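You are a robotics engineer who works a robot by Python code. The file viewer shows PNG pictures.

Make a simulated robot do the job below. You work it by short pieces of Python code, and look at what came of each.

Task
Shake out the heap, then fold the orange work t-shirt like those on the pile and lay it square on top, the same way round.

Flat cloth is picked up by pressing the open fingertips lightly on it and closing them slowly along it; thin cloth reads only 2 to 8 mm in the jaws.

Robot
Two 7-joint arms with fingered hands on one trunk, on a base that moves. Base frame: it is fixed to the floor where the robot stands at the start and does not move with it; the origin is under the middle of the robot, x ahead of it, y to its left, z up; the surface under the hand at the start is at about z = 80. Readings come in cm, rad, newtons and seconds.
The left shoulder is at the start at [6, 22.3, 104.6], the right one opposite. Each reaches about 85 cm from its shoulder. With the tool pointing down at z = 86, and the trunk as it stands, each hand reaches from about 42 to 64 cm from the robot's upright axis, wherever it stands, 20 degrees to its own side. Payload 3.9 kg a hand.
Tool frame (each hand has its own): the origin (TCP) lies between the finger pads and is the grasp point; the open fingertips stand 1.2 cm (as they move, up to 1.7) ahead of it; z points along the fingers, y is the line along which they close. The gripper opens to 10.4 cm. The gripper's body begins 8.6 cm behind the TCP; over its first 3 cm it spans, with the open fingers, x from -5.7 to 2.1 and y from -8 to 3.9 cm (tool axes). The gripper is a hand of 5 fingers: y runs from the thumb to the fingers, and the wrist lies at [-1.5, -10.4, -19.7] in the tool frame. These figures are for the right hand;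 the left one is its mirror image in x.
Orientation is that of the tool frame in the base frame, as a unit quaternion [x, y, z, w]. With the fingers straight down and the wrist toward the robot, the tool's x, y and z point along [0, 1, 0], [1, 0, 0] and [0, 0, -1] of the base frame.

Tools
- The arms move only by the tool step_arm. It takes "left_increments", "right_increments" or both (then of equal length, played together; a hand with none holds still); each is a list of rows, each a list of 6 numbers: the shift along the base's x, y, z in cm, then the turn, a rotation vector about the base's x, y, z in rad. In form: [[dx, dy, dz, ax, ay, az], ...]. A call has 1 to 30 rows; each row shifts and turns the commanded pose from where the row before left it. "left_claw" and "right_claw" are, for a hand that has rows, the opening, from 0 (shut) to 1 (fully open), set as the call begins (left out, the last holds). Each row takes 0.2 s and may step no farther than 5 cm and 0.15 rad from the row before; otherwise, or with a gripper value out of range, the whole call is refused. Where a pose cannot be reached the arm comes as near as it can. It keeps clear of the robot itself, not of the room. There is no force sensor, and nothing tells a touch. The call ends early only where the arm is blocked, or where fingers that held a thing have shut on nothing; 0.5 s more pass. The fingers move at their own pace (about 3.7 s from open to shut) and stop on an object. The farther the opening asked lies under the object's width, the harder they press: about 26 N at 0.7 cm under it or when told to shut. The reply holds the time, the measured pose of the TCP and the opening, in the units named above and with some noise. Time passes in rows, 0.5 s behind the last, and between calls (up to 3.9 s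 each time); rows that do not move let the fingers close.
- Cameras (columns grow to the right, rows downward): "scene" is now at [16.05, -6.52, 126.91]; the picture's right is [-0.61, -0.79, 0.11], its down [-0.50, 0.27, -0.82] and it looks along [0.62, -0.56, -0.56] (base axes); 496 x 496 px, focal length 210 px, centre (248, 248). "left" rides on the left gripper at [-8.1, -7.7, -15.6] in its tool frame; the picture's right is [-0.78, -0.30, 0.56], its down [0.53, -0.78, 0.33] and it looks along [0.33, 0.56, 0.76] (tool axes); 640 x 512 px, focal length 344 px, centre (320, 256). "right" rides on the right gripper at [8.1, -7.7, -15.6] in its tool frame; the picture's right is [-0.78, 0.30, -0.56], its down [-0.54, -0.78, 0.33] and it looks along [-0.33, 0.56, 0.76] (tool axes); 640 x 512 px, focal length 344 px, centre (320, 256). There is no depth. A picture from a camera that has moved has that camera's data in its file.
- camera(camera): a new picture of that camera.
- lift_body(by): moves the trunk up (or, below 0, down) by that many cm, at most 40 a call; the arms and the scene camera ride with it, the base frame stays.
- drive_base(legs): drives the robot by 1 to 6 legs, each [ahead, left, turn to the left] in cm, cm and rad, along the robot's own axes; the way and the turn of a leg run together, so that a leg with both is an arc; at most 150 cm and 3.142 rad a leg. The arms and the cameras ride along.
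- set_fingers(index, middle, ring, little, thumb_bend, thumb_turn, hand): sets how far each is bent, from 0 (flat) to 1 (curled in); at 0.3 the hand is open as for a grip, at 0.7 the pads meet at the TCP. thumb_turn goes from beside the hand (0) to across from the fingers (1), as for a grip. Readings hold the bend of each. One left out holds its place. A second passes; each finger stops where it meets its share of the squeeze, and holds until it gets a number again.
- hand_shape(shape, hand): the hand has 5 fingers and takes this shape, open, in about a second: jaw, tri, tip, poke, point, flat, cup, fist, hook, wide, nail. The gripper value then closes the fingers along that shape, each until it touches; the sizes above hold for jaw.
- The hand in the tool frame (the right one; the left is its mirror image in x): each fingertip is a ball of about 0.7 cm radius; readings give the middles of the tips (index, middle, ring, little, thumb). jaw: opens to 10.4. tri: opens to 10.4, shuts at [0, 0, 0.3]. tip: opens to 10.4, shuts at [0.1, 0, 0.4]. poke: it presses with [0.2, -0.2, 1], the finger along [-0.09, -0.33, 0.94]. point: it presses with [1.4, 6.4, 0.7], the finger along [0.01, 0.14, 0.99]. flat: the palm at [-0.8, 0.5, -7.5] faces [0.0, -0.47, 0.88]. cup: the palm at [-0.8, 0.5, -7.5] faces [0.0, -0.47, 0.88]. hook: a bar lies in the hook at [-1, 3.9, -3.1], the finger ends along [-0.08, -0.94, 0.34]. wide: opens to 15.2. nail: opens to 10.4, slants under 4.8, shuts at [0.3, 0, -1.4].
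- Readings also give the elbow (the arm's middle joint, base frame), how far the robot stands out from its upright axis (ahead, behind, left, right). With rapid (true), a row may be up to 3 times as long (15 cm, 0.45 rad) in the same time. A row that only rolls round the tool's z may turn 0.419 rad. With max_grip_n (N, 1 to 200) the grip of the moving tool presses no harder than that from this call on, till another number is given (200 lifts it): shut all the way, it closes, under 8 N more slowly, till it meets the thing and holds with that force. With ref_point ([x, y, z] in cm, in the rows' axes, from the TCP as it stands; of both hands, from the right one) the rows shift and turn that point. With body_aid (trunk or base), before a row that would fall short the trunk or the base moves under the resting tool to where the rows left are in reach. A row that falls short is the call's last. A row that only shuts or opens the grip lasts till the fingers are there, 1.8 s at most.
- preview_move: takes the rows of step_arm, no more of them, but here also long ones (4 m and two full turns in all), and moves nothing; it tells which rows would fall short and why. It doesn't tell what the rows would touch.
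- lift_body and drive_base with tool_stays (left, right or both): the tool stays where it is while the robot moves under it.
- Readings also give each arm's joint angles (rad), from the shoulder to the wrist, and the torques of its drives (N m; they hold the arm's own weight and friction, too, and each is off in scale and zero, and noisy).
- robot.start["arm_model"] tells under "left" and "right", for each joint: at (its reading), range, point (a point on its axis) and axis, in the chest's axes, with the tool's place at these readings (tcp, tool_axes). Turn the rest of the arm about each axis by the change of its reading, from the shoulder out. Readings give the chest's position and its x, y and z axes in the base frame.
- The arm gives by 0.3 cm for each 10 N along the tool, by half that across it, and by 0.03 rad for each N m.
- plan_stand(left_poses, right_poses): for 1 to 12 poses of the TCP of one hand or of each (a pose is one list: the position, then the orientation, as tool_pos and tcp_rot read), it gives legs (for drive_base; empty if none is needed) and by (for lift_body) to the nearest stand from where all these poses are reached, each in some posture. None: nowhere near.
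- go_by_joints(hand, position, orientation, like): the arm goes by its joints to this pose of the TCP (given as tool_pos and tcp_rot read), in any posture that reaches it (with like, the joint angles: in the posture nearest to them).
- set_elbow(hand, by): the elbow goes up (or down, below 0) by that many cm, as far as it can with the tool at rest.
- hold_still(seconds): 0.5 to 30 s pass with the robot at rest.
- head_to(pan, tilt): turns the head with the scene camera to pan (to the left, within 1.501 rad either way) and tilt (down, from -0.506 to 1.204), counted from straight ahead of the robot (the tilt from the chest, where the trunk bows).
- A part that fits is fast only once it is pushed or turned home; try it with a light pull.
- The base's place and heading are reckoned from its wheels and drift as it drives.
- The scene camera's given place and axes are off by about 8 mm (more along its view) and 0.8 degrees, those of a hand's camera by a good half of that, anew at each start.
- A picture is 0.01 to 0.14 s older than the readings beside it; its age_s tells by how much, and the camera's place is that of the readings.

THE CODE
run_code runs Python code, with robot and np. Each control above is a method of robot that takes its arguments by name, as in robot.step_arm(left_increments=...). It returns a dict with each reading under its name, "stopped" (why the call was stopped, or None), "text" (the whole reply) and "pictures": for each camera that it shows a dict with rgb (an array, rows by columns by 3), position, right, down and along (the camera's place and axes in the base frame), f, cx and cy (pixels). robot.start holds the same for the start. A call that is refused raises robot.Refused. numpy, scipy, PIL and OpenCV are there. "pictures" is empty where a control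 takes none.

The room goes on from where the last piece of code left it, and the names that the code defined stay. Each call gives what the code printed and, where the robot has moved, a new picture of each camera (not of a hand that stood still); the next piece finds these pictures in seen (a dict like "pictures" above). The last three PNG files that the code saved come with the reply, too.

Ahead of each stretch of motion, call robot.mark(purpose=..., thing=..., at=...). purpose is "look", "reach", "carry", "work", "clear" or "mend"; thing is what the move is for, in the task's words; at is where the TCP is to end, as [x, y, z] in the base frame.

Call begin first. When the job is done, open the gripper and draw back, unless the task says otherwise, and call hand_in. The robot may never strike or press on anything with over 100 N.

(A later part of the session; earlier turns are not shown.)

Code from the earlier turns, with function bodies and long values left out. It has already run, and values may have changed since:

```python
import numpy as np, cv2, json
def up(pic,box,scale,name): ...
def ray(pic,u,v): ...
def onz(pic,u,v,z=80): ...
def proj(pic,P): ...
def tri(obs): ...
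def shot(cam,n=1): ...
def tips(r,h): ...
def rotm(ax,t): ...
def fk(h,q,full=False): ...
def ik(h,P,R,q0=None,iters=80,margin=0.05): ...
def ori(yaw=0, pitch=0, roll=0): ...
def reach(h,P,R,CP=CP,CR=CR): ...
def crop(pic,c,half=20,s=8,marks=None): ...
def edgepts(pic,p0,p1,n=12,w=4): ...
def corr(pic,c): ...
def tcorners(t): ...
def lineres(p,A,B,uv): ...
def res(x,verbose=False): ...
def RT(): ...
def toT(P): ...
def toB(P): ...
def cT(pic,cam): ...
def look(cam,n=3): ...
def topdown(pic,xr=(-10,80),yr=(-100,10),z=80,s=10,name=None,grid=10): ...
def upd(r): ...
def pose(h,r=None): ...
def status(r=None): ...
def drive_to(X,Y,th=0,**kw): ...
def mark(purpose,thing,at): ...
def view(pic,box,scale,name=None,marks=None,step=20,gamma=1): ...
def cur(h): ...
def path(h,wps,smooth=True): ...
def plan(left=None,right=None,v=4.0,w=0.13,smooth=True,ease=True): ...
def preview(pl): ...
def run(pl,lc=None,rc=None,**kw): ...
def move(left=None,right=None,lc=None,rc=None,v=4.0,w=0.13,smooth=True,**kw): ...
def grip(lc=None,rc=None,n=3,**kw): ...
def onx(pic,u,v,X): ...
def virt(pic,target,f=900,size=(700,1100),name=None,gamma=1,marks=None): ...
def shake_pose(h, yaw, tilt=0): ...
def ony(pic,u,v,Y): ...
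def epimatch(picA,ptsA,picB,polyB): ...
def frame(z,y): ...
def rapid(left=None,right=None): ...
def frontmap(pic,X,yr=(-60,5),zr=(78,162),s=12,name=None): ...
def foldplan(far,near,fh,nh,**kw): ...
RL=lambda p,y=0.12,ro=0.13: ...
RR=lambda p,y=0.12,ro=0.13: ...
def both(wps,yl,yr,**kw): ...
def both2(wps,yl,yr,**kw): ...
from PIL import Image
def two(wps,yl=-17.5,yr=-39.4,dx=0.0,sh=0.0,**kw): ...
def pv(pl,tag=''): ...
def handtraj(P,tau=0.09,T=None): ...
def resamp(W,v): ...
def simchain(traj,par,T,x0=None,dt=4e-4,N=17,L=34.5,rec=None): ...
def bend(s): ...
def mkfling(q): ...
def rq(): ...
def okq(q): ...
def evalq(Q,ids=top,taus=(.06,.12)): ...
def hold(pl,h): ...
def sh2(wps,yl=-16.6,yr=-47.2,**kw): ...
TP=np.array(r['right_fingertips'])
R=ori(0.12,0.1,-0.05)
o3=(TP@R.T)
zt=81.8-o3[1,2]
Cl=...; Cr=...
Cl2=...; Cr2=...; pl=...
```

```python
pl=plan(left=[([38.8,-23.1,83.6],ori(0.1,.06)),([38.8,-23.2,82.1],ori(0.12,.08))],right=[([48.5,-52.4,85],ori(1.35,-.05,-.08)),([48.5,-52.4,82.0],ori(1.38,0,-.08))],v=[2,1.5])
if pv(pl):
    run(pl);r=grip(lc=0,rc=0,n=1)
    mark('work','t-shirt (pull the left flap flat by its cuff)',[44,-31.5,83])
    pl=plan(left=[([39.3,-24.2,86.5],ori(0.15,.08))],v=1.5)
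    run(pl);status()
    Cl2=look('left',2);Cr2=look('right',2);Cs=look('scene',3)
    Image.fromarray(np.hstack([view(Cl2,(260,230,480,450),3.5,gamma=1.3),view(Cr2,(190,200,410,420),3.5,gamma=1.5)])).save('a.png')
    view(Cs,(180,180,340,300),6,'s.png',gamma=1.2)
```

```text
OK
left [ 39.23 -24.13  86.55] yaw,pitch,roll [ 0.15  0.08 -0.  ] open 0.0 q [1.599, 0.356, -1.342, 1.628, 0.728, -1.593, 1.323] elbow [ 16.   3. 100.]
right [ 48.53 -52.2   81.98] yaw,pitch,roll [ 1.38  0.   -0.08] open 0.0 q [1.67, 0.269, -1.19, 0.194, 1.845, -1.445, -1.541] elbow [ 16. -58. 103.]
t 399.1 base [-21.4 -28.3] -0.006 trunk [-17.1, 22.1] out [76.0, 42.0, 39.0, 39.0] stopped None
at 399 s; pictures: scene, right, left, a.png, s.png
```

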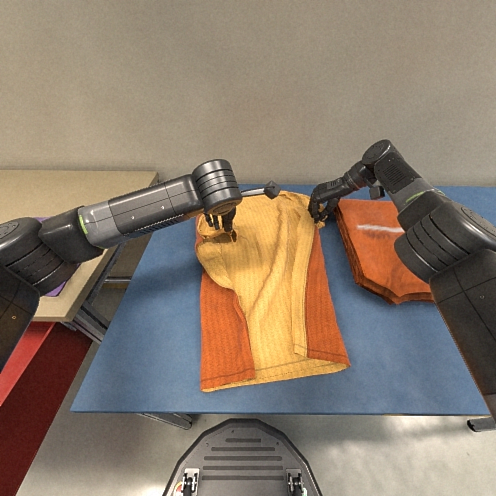

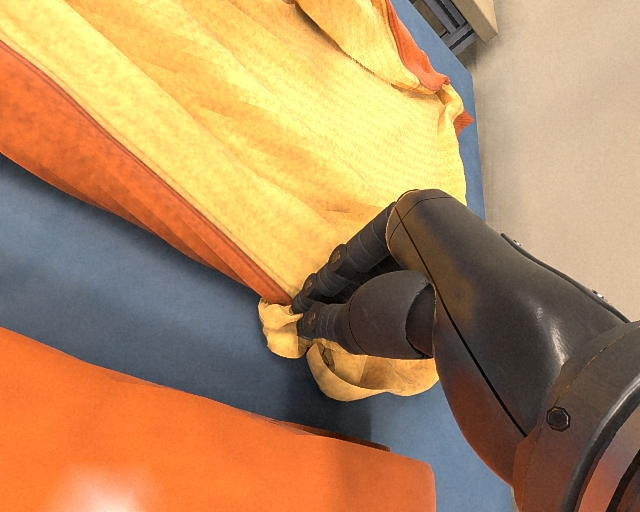

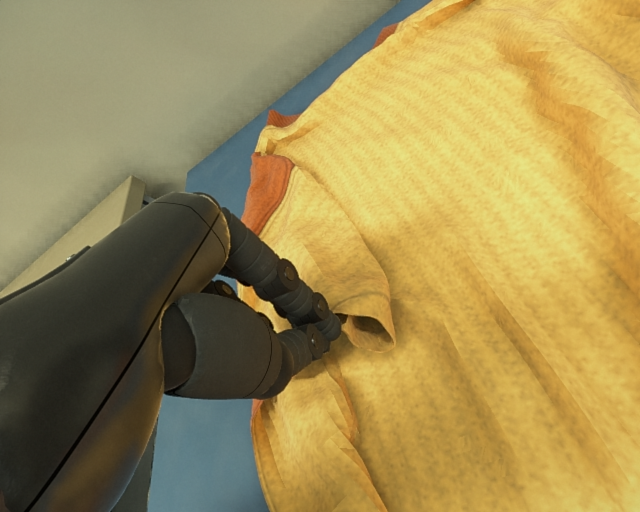

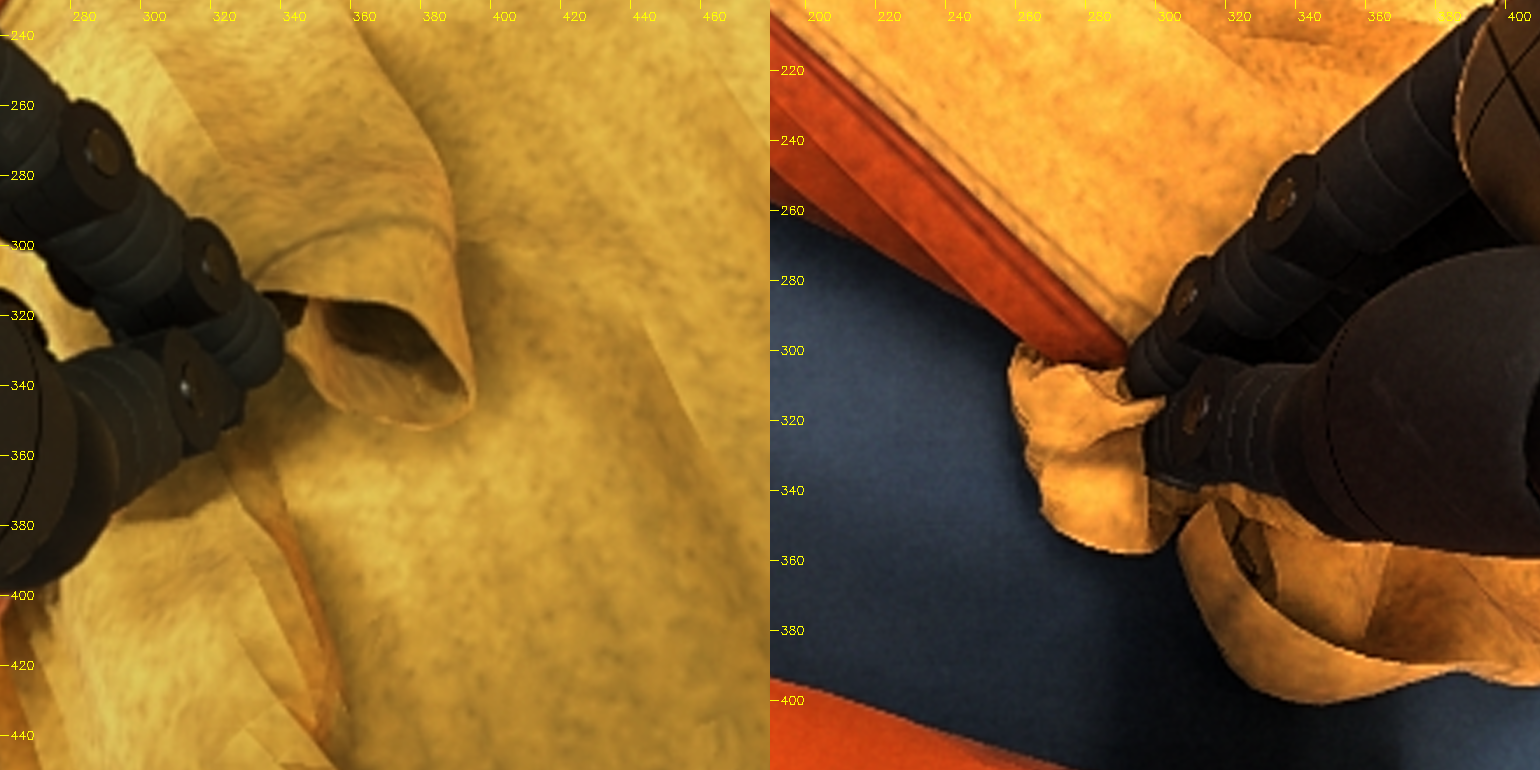

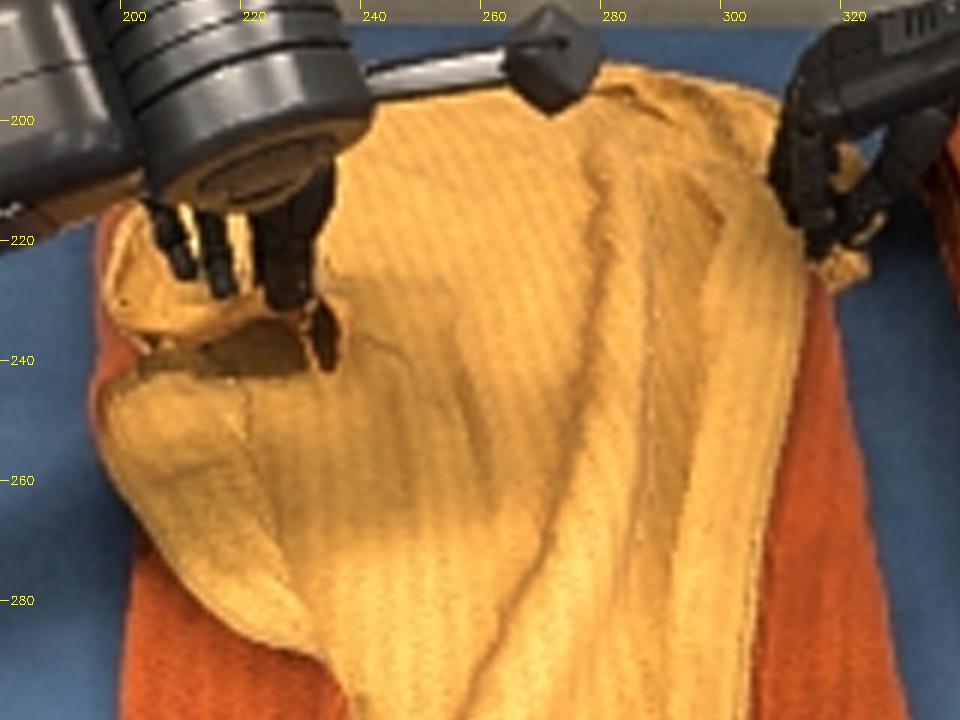

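```python
pl=plan(left=[([41,-28.5,89.5],ori(0.15,.08,-.1)),([43.2,-33,86.5],ori(0.15,.08,-.2)),([44,-34.3,84],ori(0.15,.08,-.25))],v=1.8)
if pv(pl):
    run(pl);status()
    Cl2=look('left',2);Cr2=look('right',2);Cs=look('scene',3)
    Image.fromarray(np.hstack([topdown(p,(0,72),(-60,-8),81.3,11,grid=5) for p in (Cs,Cl2,Cr2)])).save('a.png')
```

```text
OK
left [ 43.97 -34.2   83.99] yaw,pitch,roll [ 0.15  0.08 -0.25] open 0.0 q [1.515, 0.145, -1.299, 1.325, 0.648, -1.314, 1.388] elbow [16. -3. 98.]
right [ 48.54 -52.21  81.98] yaw,pitch,roll [ 1.38  0.   -0.08] open 0.0 q [1.667, 0.267, -1.155, 0.194, 1.812, -1.449, -1.541] elbow [ 16. -58. 103.]
t 401.5 base [-21.4 -28.3] -0.006 trunk [-17.1, 22.1] out [76.0, 42.0, 32.0, 39.0] stopped None
at 402 s; pictures: scene, left, a.png
```

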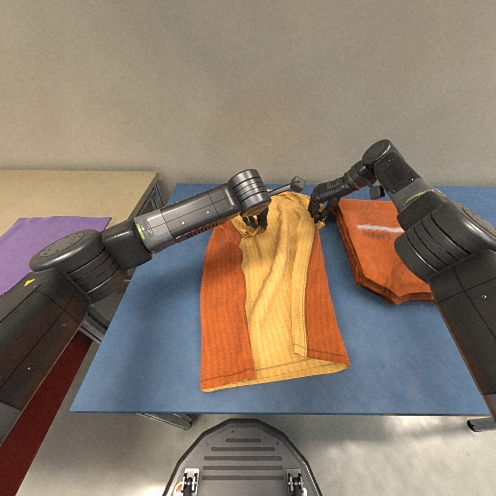

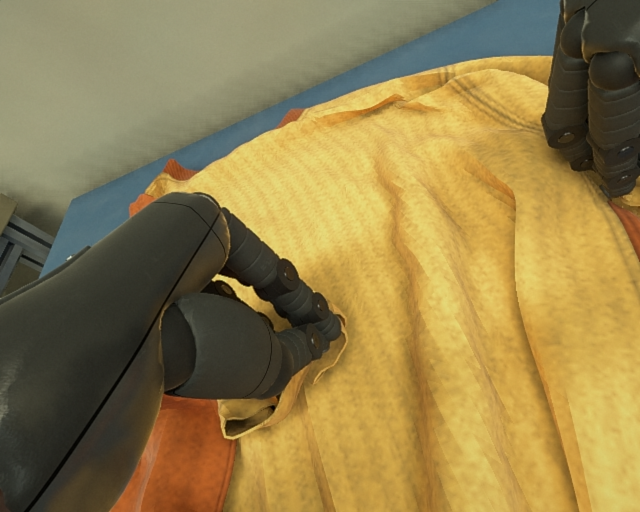

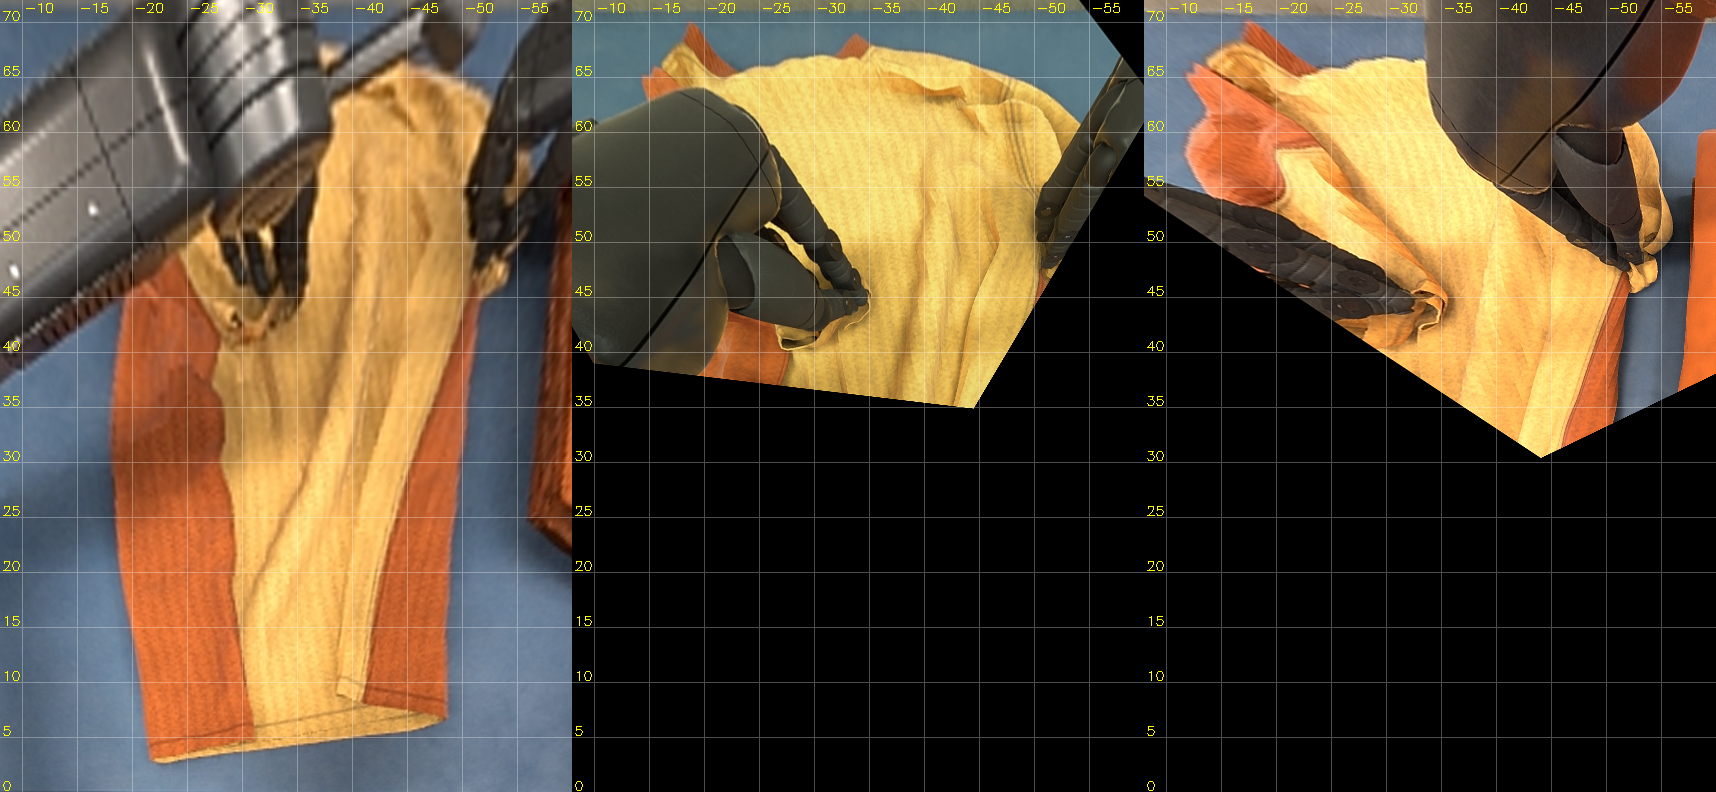

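```python
pl=plan(left=[([43.8,-31.3,82.8],ori(0.15,.08,-.25))],v=1.3)
run(pl)
mark('clear','left cuff of the t-shirt',[38,-8,98])
grip(lc=0.25,n=1)
pl=plan(left=[([43.3,-31,87],ori(0.1,.05,-.2)),([39,-18,96],ori(-.1,.05,-.05)),([38,-9,97],ori(-.2,.05,0))],v=[2,4,4])
if pv(pl):
    run(pl);status()
    Cl2=look('left',2);Cs=look('scene',3)
    Image.fromarray(np.hstack([topdown(p,(0,72),(-60,-8),81.3,12,grid=5) for p in (Cs,Cl2)])).save('a.png')
```

```text
OK
left [37.93 -8.84 96.99] yaw,pitch,roll [-0.2   0.05 -0.01] open 2.49 q [1.689, 0.798, -1.115, 1.731, 1.152, -1.442, 0.668] elbow [  9.  16. 104.]
right [ 48.5  -52.11  82.01] yaw,pitch,roll [ 1.38  0.   -0.08] open 0.0 q [1.665, 0.265, -1.136, 0.19, 1.792, -1.45, -1.543] elbow [ 16. -58. 103.]
t 406.8 base [-21.4 -28.3] -0.006 trunk [-17.1, 22.1] out [76.0, 42.0, 52.0, 39.0] stopped None
at 407 s; pictures: scene, left, a.png
```

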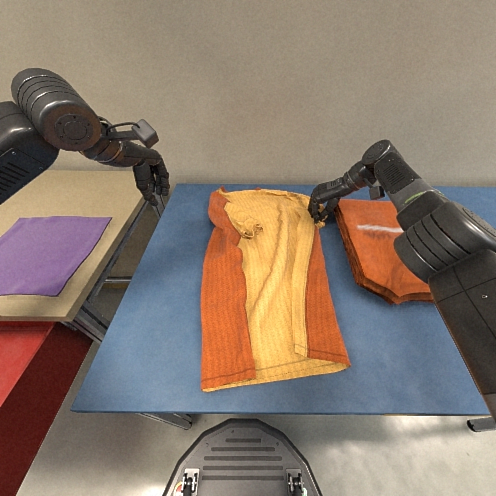

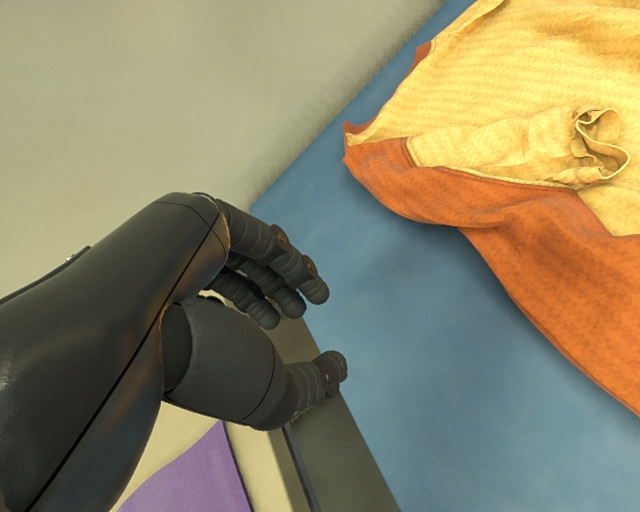

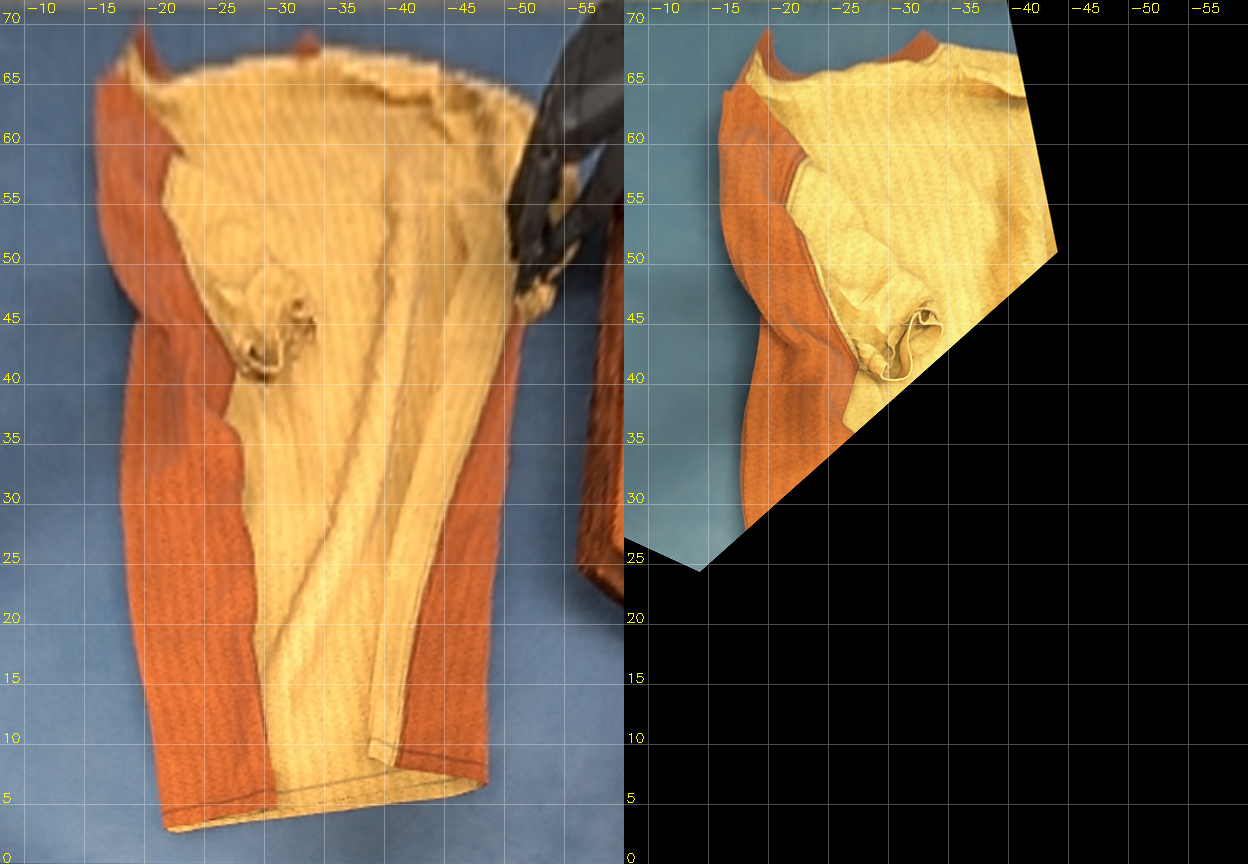

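```python
Rl=ori(-1.3,0,0.05)
pl=plan(left=[([46,-19.5,90],ori(-1.0,0.02,0.03)),([48,-21.8,85],Rl),([48,-21.8,81.5],Rl),([47.6,-17.6,81.5],Rl),([47.4,-17.2,85],Rl),([41,-9,96],ori(-.6,.05))],v=[4,3,1.8,1.0,2,4],w=.14,smooth=False)
if pv(pl):
    mark('work','t-shirt (smooth the left edge outward)',[47.6,-17.6,81.5])
    run(pl,lc=0.03);status()
    Cl2=look('left',2);Cs=look('scene',3)
    Image.fromarray(np.hstack([topdown(p,(0,72),(-60,-8),81.3,12,grid=5) for p in (Cs,Cl2)])).save('a.png')
```

```text
OK
left [40.97 -8.84 96.03] yaw,pitch,roll [-0.6   0.05 -0.  ] open 0.28 q [1.642, 0.756, -1.056, 1.489, 1.389, -1.304, 0.087] elbow [ 10.  15. 103.]
right [ 48.51 -52.11  81.98] yaw,pitch,roll [ 1.38  0.   -0.08] open 0.0 q [1.67, 0.271, -1.196, 0.197, 1.852, -1.443, -1.539] elbow [ 16. -58. 103.]
t 411.7 base [-21.4 -28.3] -0.006 trunk [-17.1, 22.1] out [76.0, 42.0, 51.0, 39.0] stopped None
at 412 s; pictures: scene, left, a.png
```

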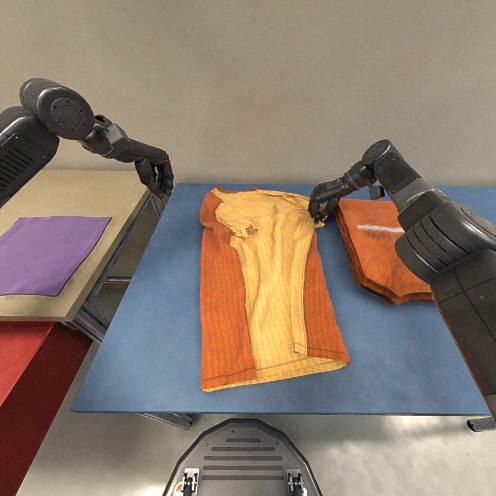

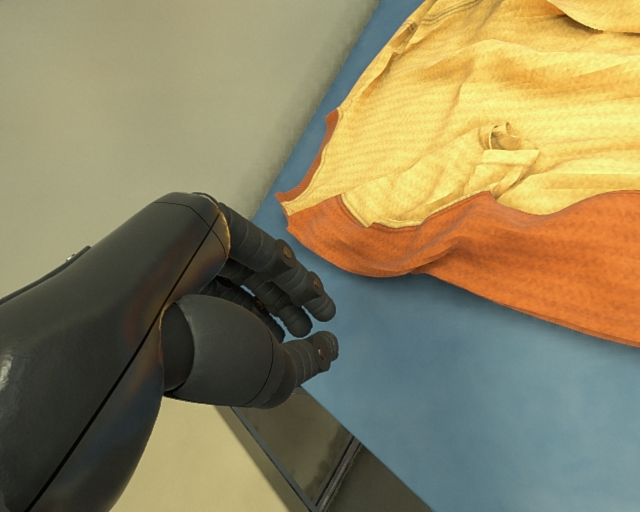

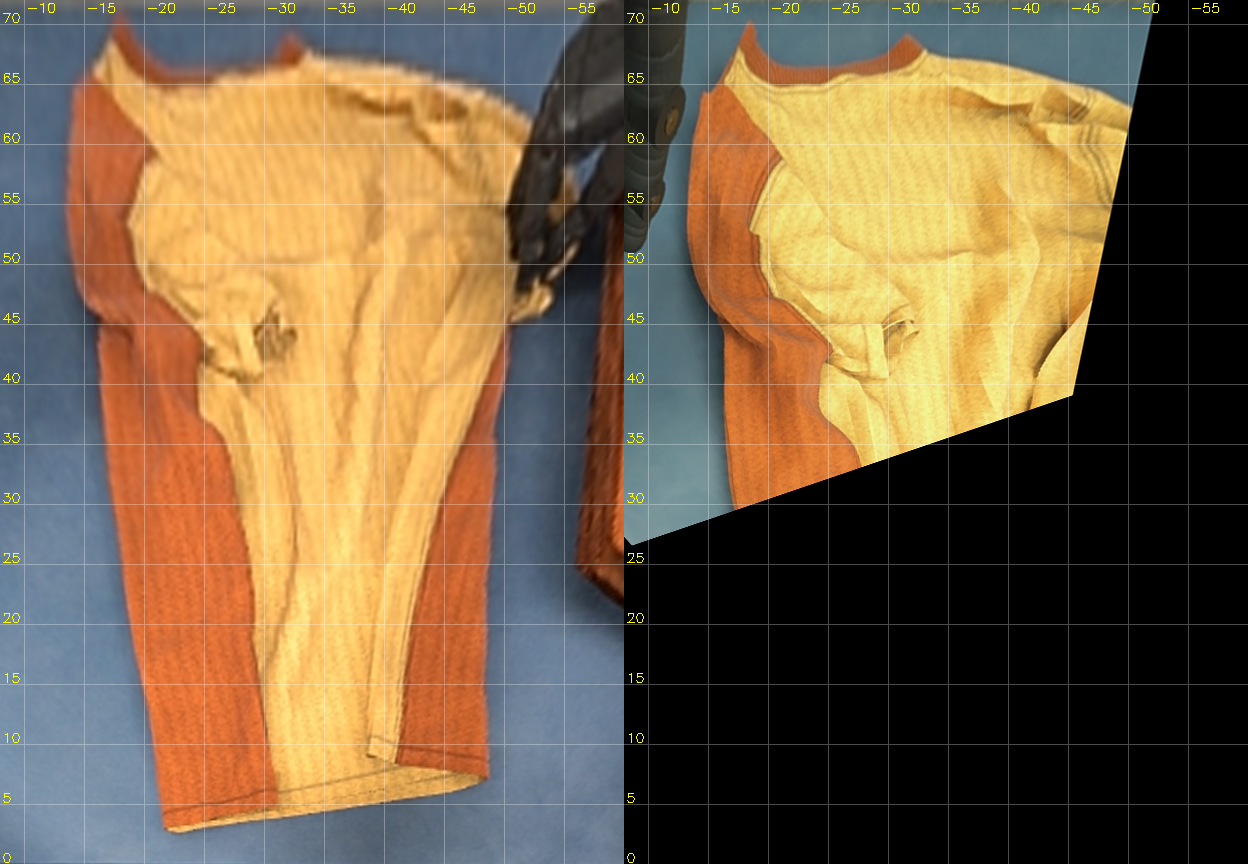

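```python
pl=plan(right=[([48.2,-50.3,87.5],ori(1.38,0.05,-.08)),([47.3,-44.5,91],ori(1.38,0.15,-.08)),([46.5,-39,88.5],ori(1.38,0.3,-.08))],v=2,w=.1)
if pv(pl):
    mark('work','t-shirt (fold the right side in)',[46,-35.8,83.8])
    run(pl);status()
    Cl2=look('left',2);Cs=look('scene',3);Cr2=look('right',2)
    Image.fromarray(np.hstack([topdown(p,(0,72),(-60,-8),81.3,11,grid=5) for p in (Cs,Cl2,Cr2)])).save('a.png')
    Image.fromarray(Cl2['rgb']).save('l.png')
```

```text
OK
left [40.99 -8.86 96.03] yaw,pitch,roll [-0.6   0.05 -0.  ] open 0.28 q [1.644, 0.754, -1.056, 1.487, 1.391, -1.307, 0.084] elbow [ 10.  15. 103.]
right [ 46.58 -38.81  88.45] yaw,pitch,roll [ 1.38  0.3  -0.08] open 0.0 q [1.564, 0.426, -1.098, 0.852, 1.972, -1.203, -1.131] elbow [ 14. -63. 100.]
t 415.0 base [-21.4 -28.3] -0.006 trunk [-17.1, 22.1] out [74.0, 42.0, 51.0, 42.0] stopped None
at 415 s; pictures: scene, right, a.png, l.png
```

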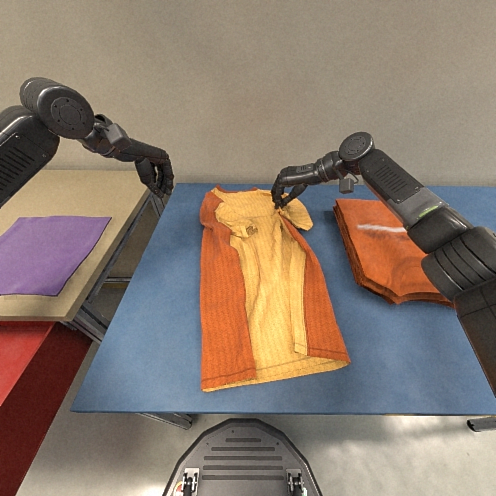

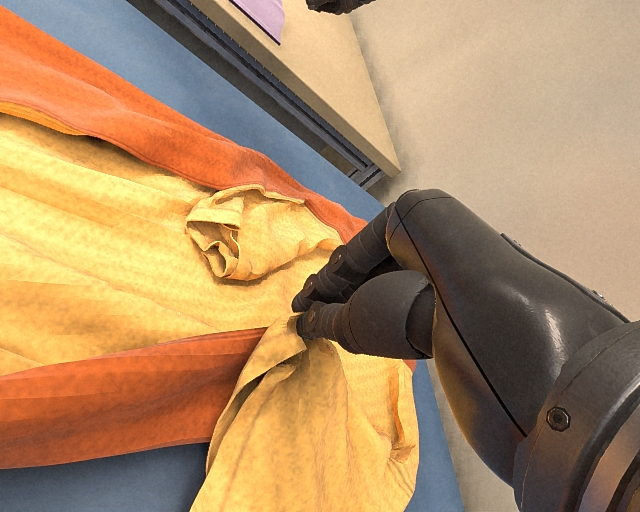

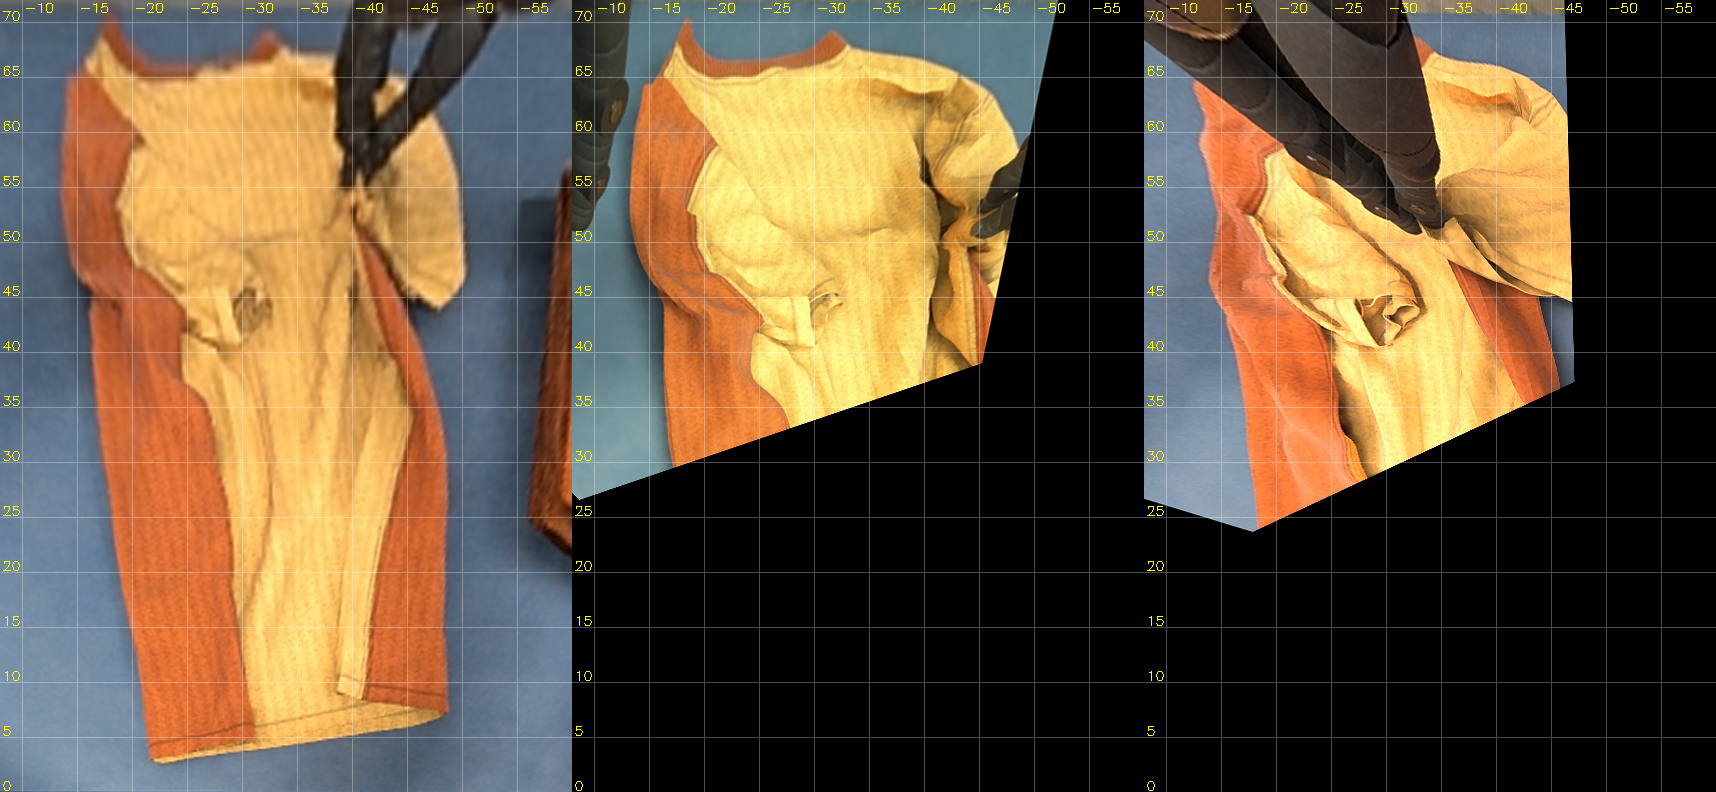

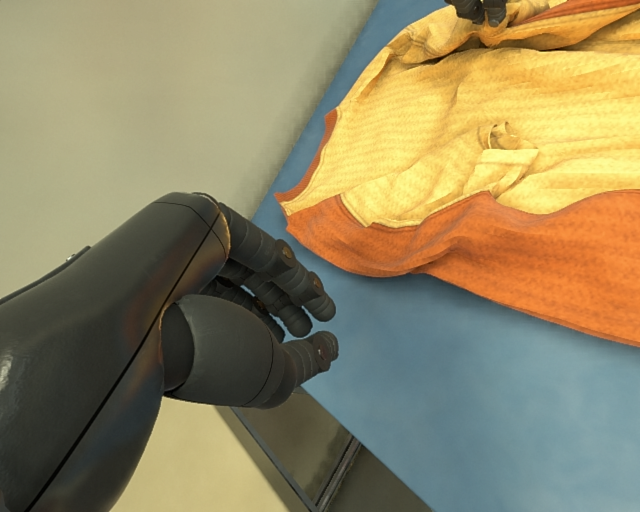

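```python
pl=plan(right=[([46.2,-37,85.5],ori(1.38,0.32,-.08)),([46,-36.2,83.2],ori(1.38,0.3,-.08))],v=1.6,w=.1)
if pv(pl):
    run(pl)
    mark('reach','right cuff of the t-shirt',[46,-47,81.2])
    grip(rc=0.27,n=1)
    pl=plan(right=[([46,-36.5,87.5],ori(1.38,0.25,-.08)),([44,-46,93],ori(1.0,0.05,-.05))],v=[2,3.5],w=.13)
    if pv(pl):
        run(pl);status()
        Cl2=look('left',2);Cs=look('scene',4);Cr2=look('right',2)
        Image.fromarray(np.hstack([topdown(p,(20,72),(-58,-10),81.3,12,grid=5) for p in (Cs,Cl2,Cr2)])).save('a.png')
```

```text
OK
 OK
left [40.98 -8.9  96.04] yaw,pitch,roll [-0.6   0.05 -0.  ] open 0.28 q [1.644, 0.752, -1.058, 1.485, 1.391, -1.307, 0.084] elbow [ 10.  15. 103.]
right [ 44.   -45.8   92.96] yaw,pitch,roll [ 1.    0.05 -0.05] open 2.94 q [1.717, 0.634, -1.244, 1.19, 1.703, -1.201, -0.496] elbow [ 12. -69. 104.]
t 420.0 base [-21.4 -28.3] -0.006 trunk [-17.1, 22.1] out [72.0, 42.0, 51.0, 48.0] stopped None
at 420 s; pictures: scene, right, a.png
```

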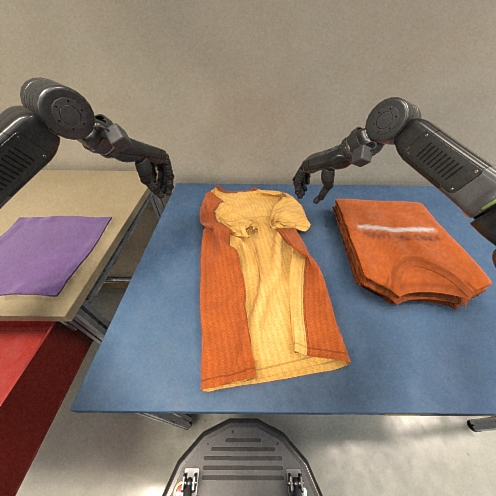

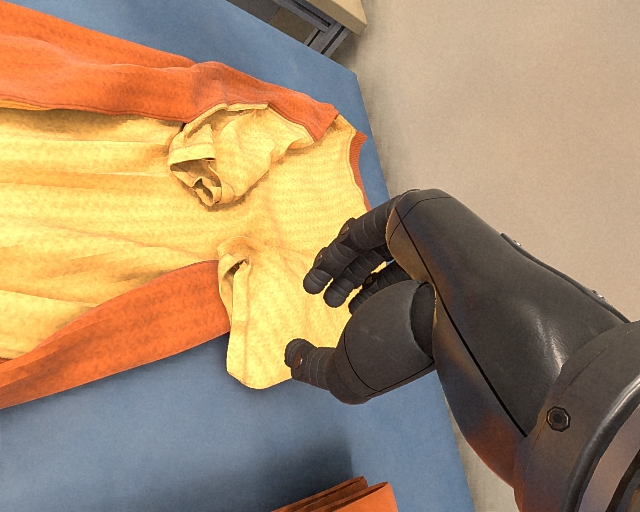

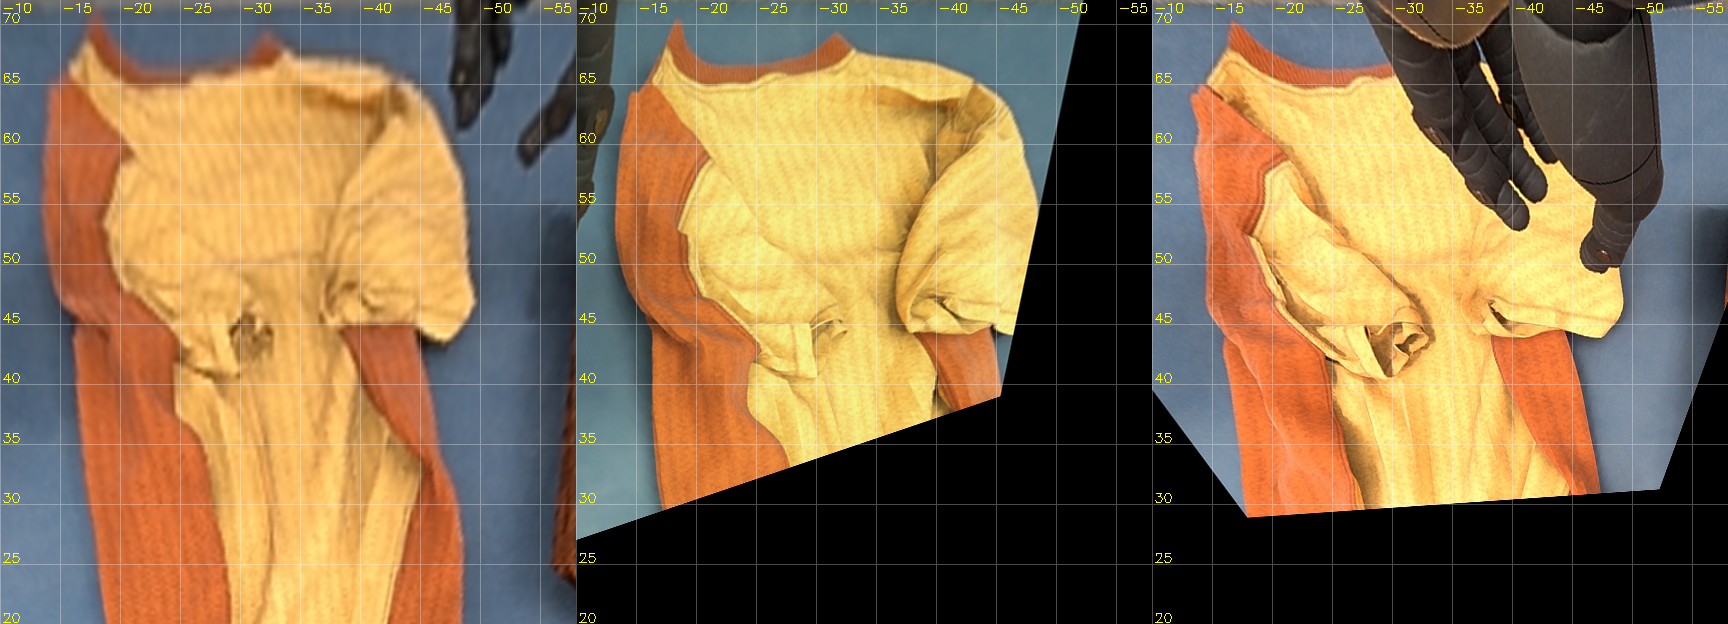

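```python
pl=plan(right=[([45.9,-48.2,85.5],ori(1.28,0,-.06)),([45.9,-48.2,81.15],ori(1.3,0,-.06))],v=[3.2,1.8],w=.13)
if pv(pl):
    run(pl,rc=0.28);grip(rc=0,n=1)
    pl=plan(right=[([46.8,-45.5,88.5],ori(1.35,0.05,-.08)),([48.5,-37.5,93.5],ori(1.4,0.15,-.1)),([49.5,-29,90],ori(1.4,0.3,-.12)),([49.5,-26,86],ori(1.4,0.35,-.12))],v=2.3,w=.1)
    if pv(pl):
        mark('work','t-shirt (lay the right sleeve across the back)',[49.5,-24.5,84])
        run(pl);status()
        Cl2=look('left',2);Cs=look('scene',4);Cr2=look('right',2)
        Image.fromarray(np.hstack([topdown(p,(20,72),(-58,-10),81.3,12,grid=5) for p in (Cs,Cl2,Cr2)])).save('a.png')
```

```text
OK
 OK
left [40.99 -8.8  96.01] yaw,pitch,roll [-0.6   0.05 -0.  ] open 0.28 q [1.642, 0.754, -1.058, 1.487, 1.389, -1.306, 0.084] elbow [ 10.  15. 103.]
right [ 49.59 -25.74  85.96] yaw,pitch,roll [ 1.4   0.35 -0.12] open 0.0 q [1.578, 0.058, -1.066, 0.482, 1.925, -1.087, -1.264] elbow [ 17. -51. 100.]
t 428.7 base [-21.4 -28.3] -0.006 trunk [-17.1, 22.1] out [77.0, 42.0, 51.0, 30.0] stopped None
at 429 s; pictures: scene, right, a.png
```

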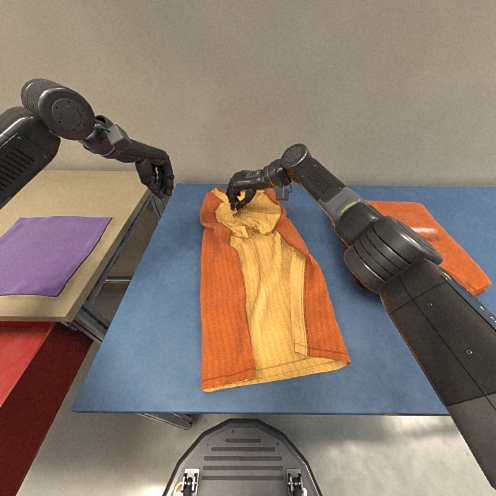

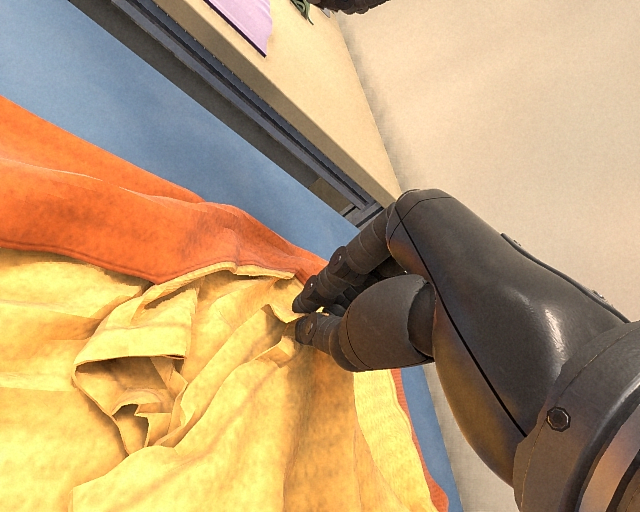

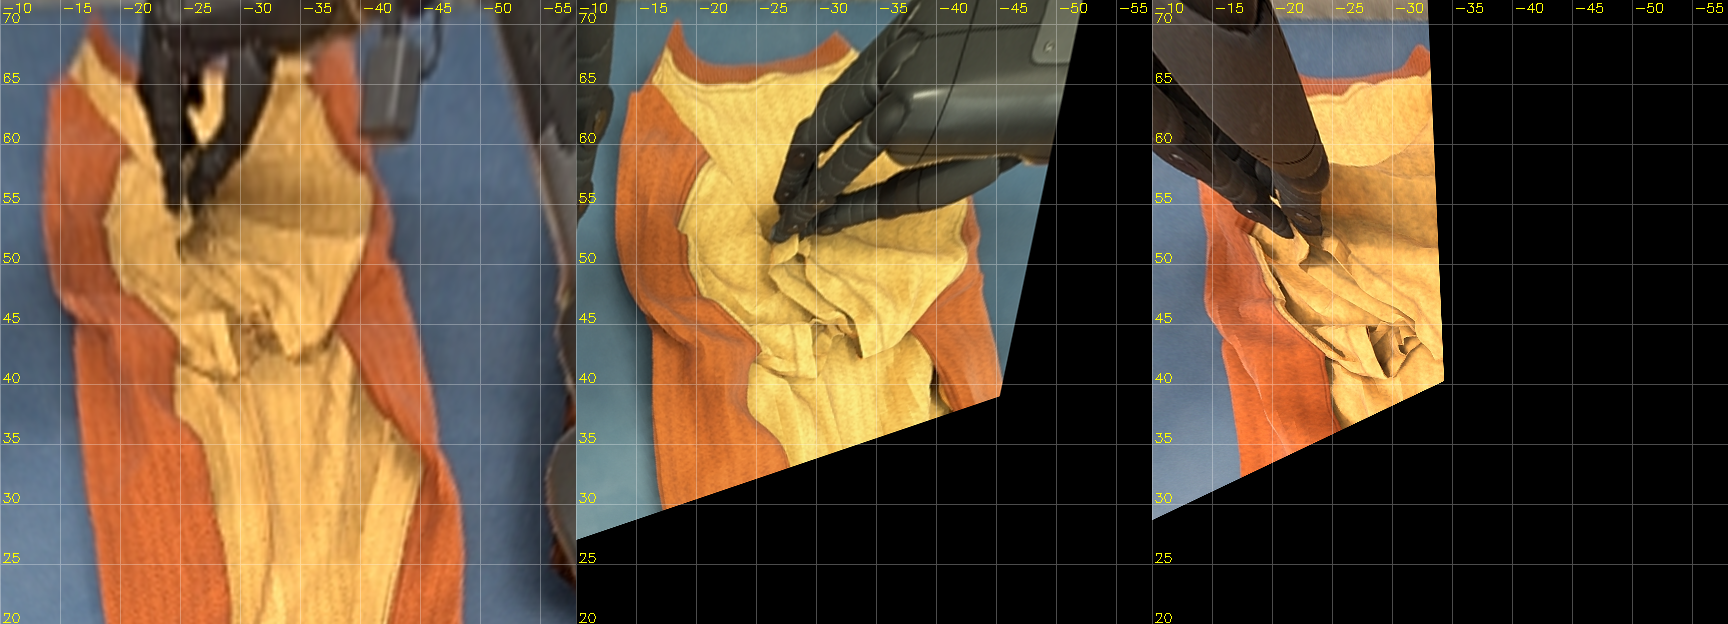

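```python
run(plan(right=[([49.2,-24.2,83.7],ori(1.4,0.35,-.12))],v=1.3))
mark('clear','right cuff of the t-shirt',[30,-43,100])
grip(rc=0.27,n=1)
pl=plan(left=[([39,-10,97],ori(-.5,.05)),([35,-12,99],ori(-.35,.08)),([29,-15,100],ori(-.2,.1))],right=[([49.2,-23.5,88.5],ori(1.4,0.3,-.12)),([42,-34,97],ori(.8,.15,-.05)),([30,-44,100],ori(0.25,0.1))],v=[2,4,4],w=.14)
if pv(pl):
    run(pl,lc=0.4);status()
    Cl2=look('left',2);Cs=look('scene',4);Cr2=look('right',2)
    Image.fromarray(np.hstack([topdown(p,(-2,72),(-56,-8),81.3,12,grid=5) for p in (Cs,Cl2,Cr2)])).save('a.png')
```

```text
OK
left [ 28.99 -14.93 100.05] yaw,pitch,roll [-0.2  0.1  0. ] open 3.98 q [1.775, 0.773, -1.1, 2.063, 1.164, -1.618, 0.991] elbow [  9.  15. 106.]
right [ 29.93 -43.93 100.02] yaw,pitch,roll [ 0.25  0.1  -0.  ] open 2.97 q [2.03, 0.883, -1.426, 2.026, 1.3, -1.354, 0.934] elbow [  5. -75. 111.]
t 434.2 base [-21.4 -28.3] -0.006 trunk [-17.1, 22.1] out [58.0, 42.0, 51.0, 53.0] stopped None
at 434 s; pictures: scene, right, left, a.png
```

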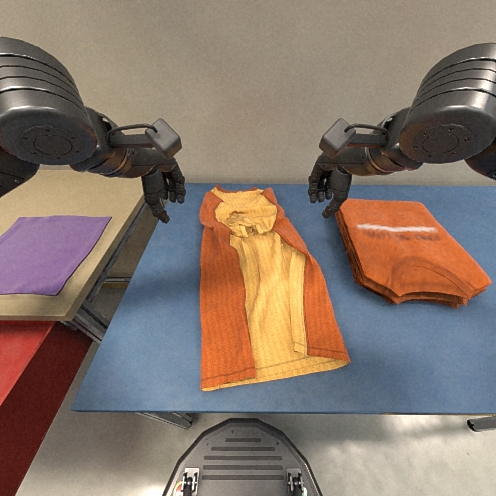

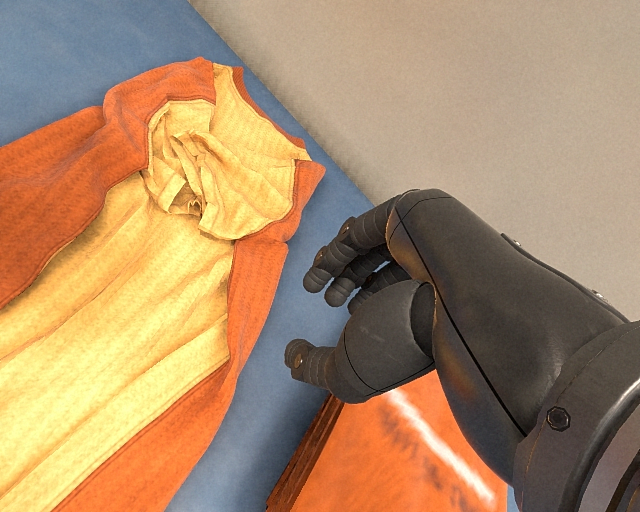

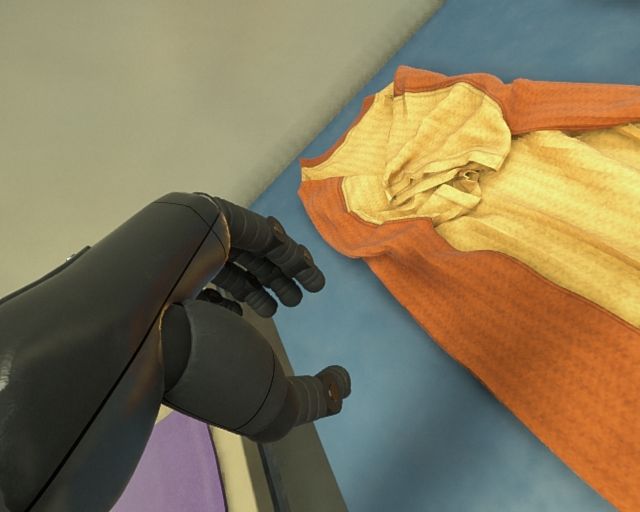

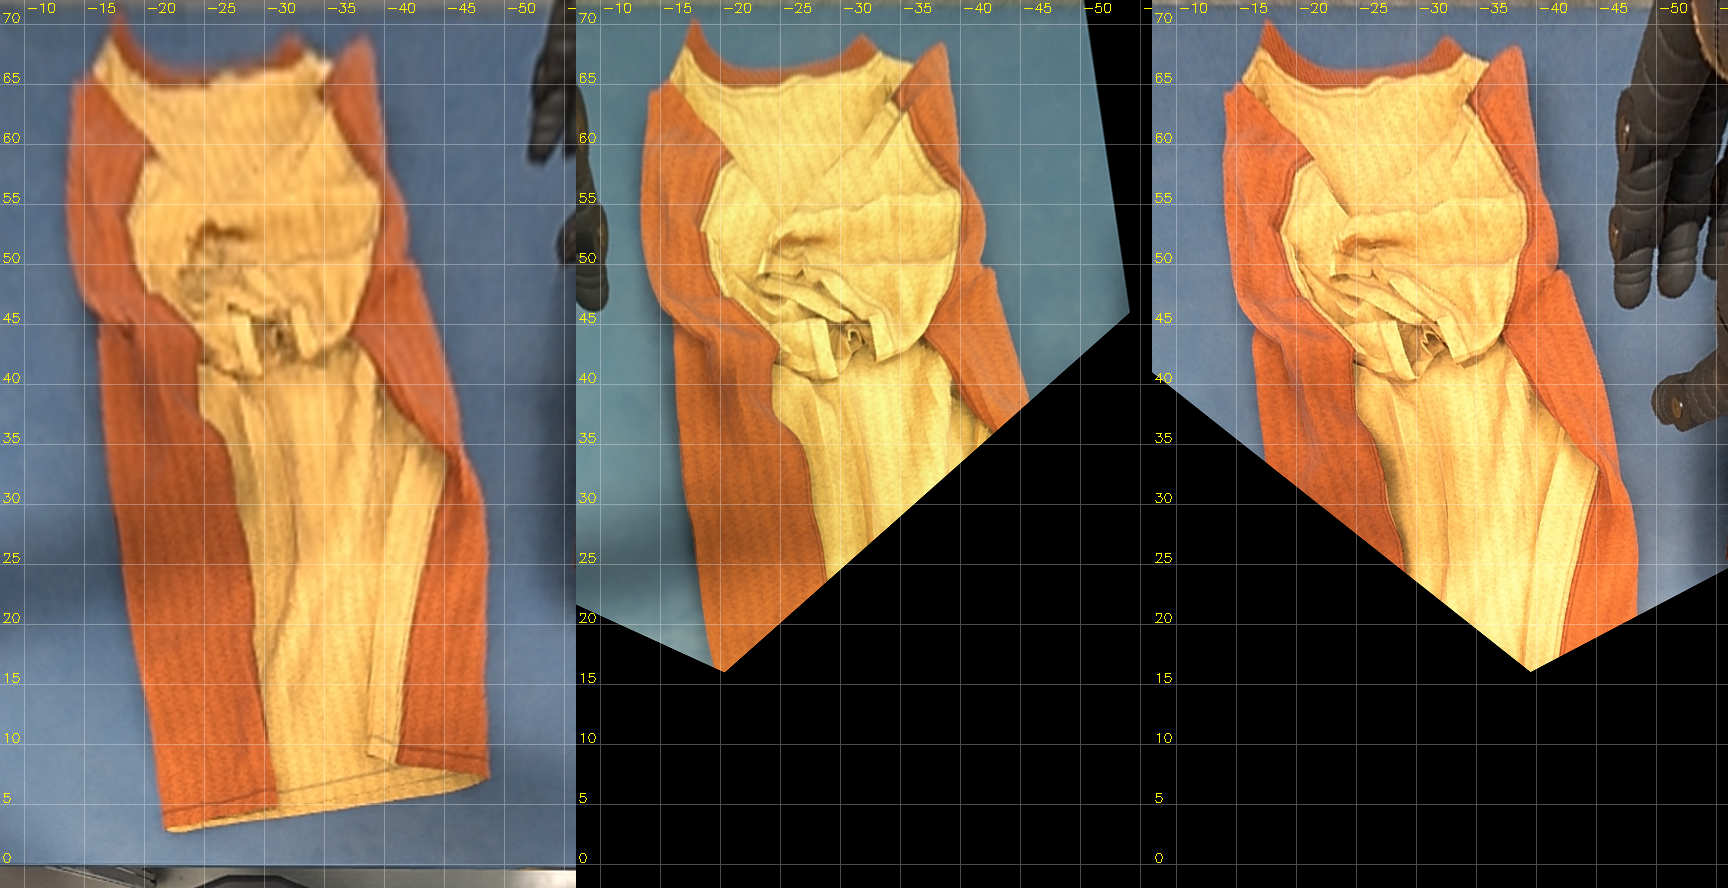

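```python
Image.fromarray(np.hstack([view(Cs,(275,225,345,305),9,gamma=1.2,step=10),view(Cr2,(120,260,280,440),4,gamma=1.4)])).save('s.png')
epimatch(Cr2,[(229,358),(229,320),(200,383),(160,417)],Cs,[(276,232),(287,245),(300,254),(307,259),(305,275),(303,295),(303,320)])
print(tri([(Cl2,302,190),(Cr2,203,58)]),'L corner');print(tri([(Cl2,399,67),(Cr2,325,167)]),'R corner')
print(tri([(Cl2,301,159),(Cr2,243,68)]),'L neck');print(tri([(Cl2,370,95),(Cr2,303,139)]),'R neck')
for uv in [(201,391),(350,364)]: print(onz(Cs,*uv,80.5))
print('corner',onz(Cs,71,411,80.05))
```

```text
(229, 358) [ 33.14 -45.23  80.96] 0.01 [305. 257.]
(229, 320) [ 36.43 -42.8   80.51] 0.0 [294. 250.]
(200, 383) [ 27.69 -43.5   86.69] 0.01 [307. 259.]
(160, 417) [ 25.27 -43.5   81.76] 0.0 [305. 280.]
(array([ 62.7 , -15.11,  82.26]), array([0.14, 0.14])) L corner
(array([ 67.88, -38.28,  81.55]), array([0., 0.])) R corner
(array([ 69.71, -17.95,  81.63]), array([0.05, 0.05])) L neck
(array([ 68.17, -32.54,  81.76]), array([0.13, 0.13])) R neck
[  2.7933891  -21.63804044  80.5       ]
[  7.05215018 -48.90006006  80.5       ]
corner [ 0.09664587 -0.59113906 80.05      ]
at 434 s; pictures: s.png
```

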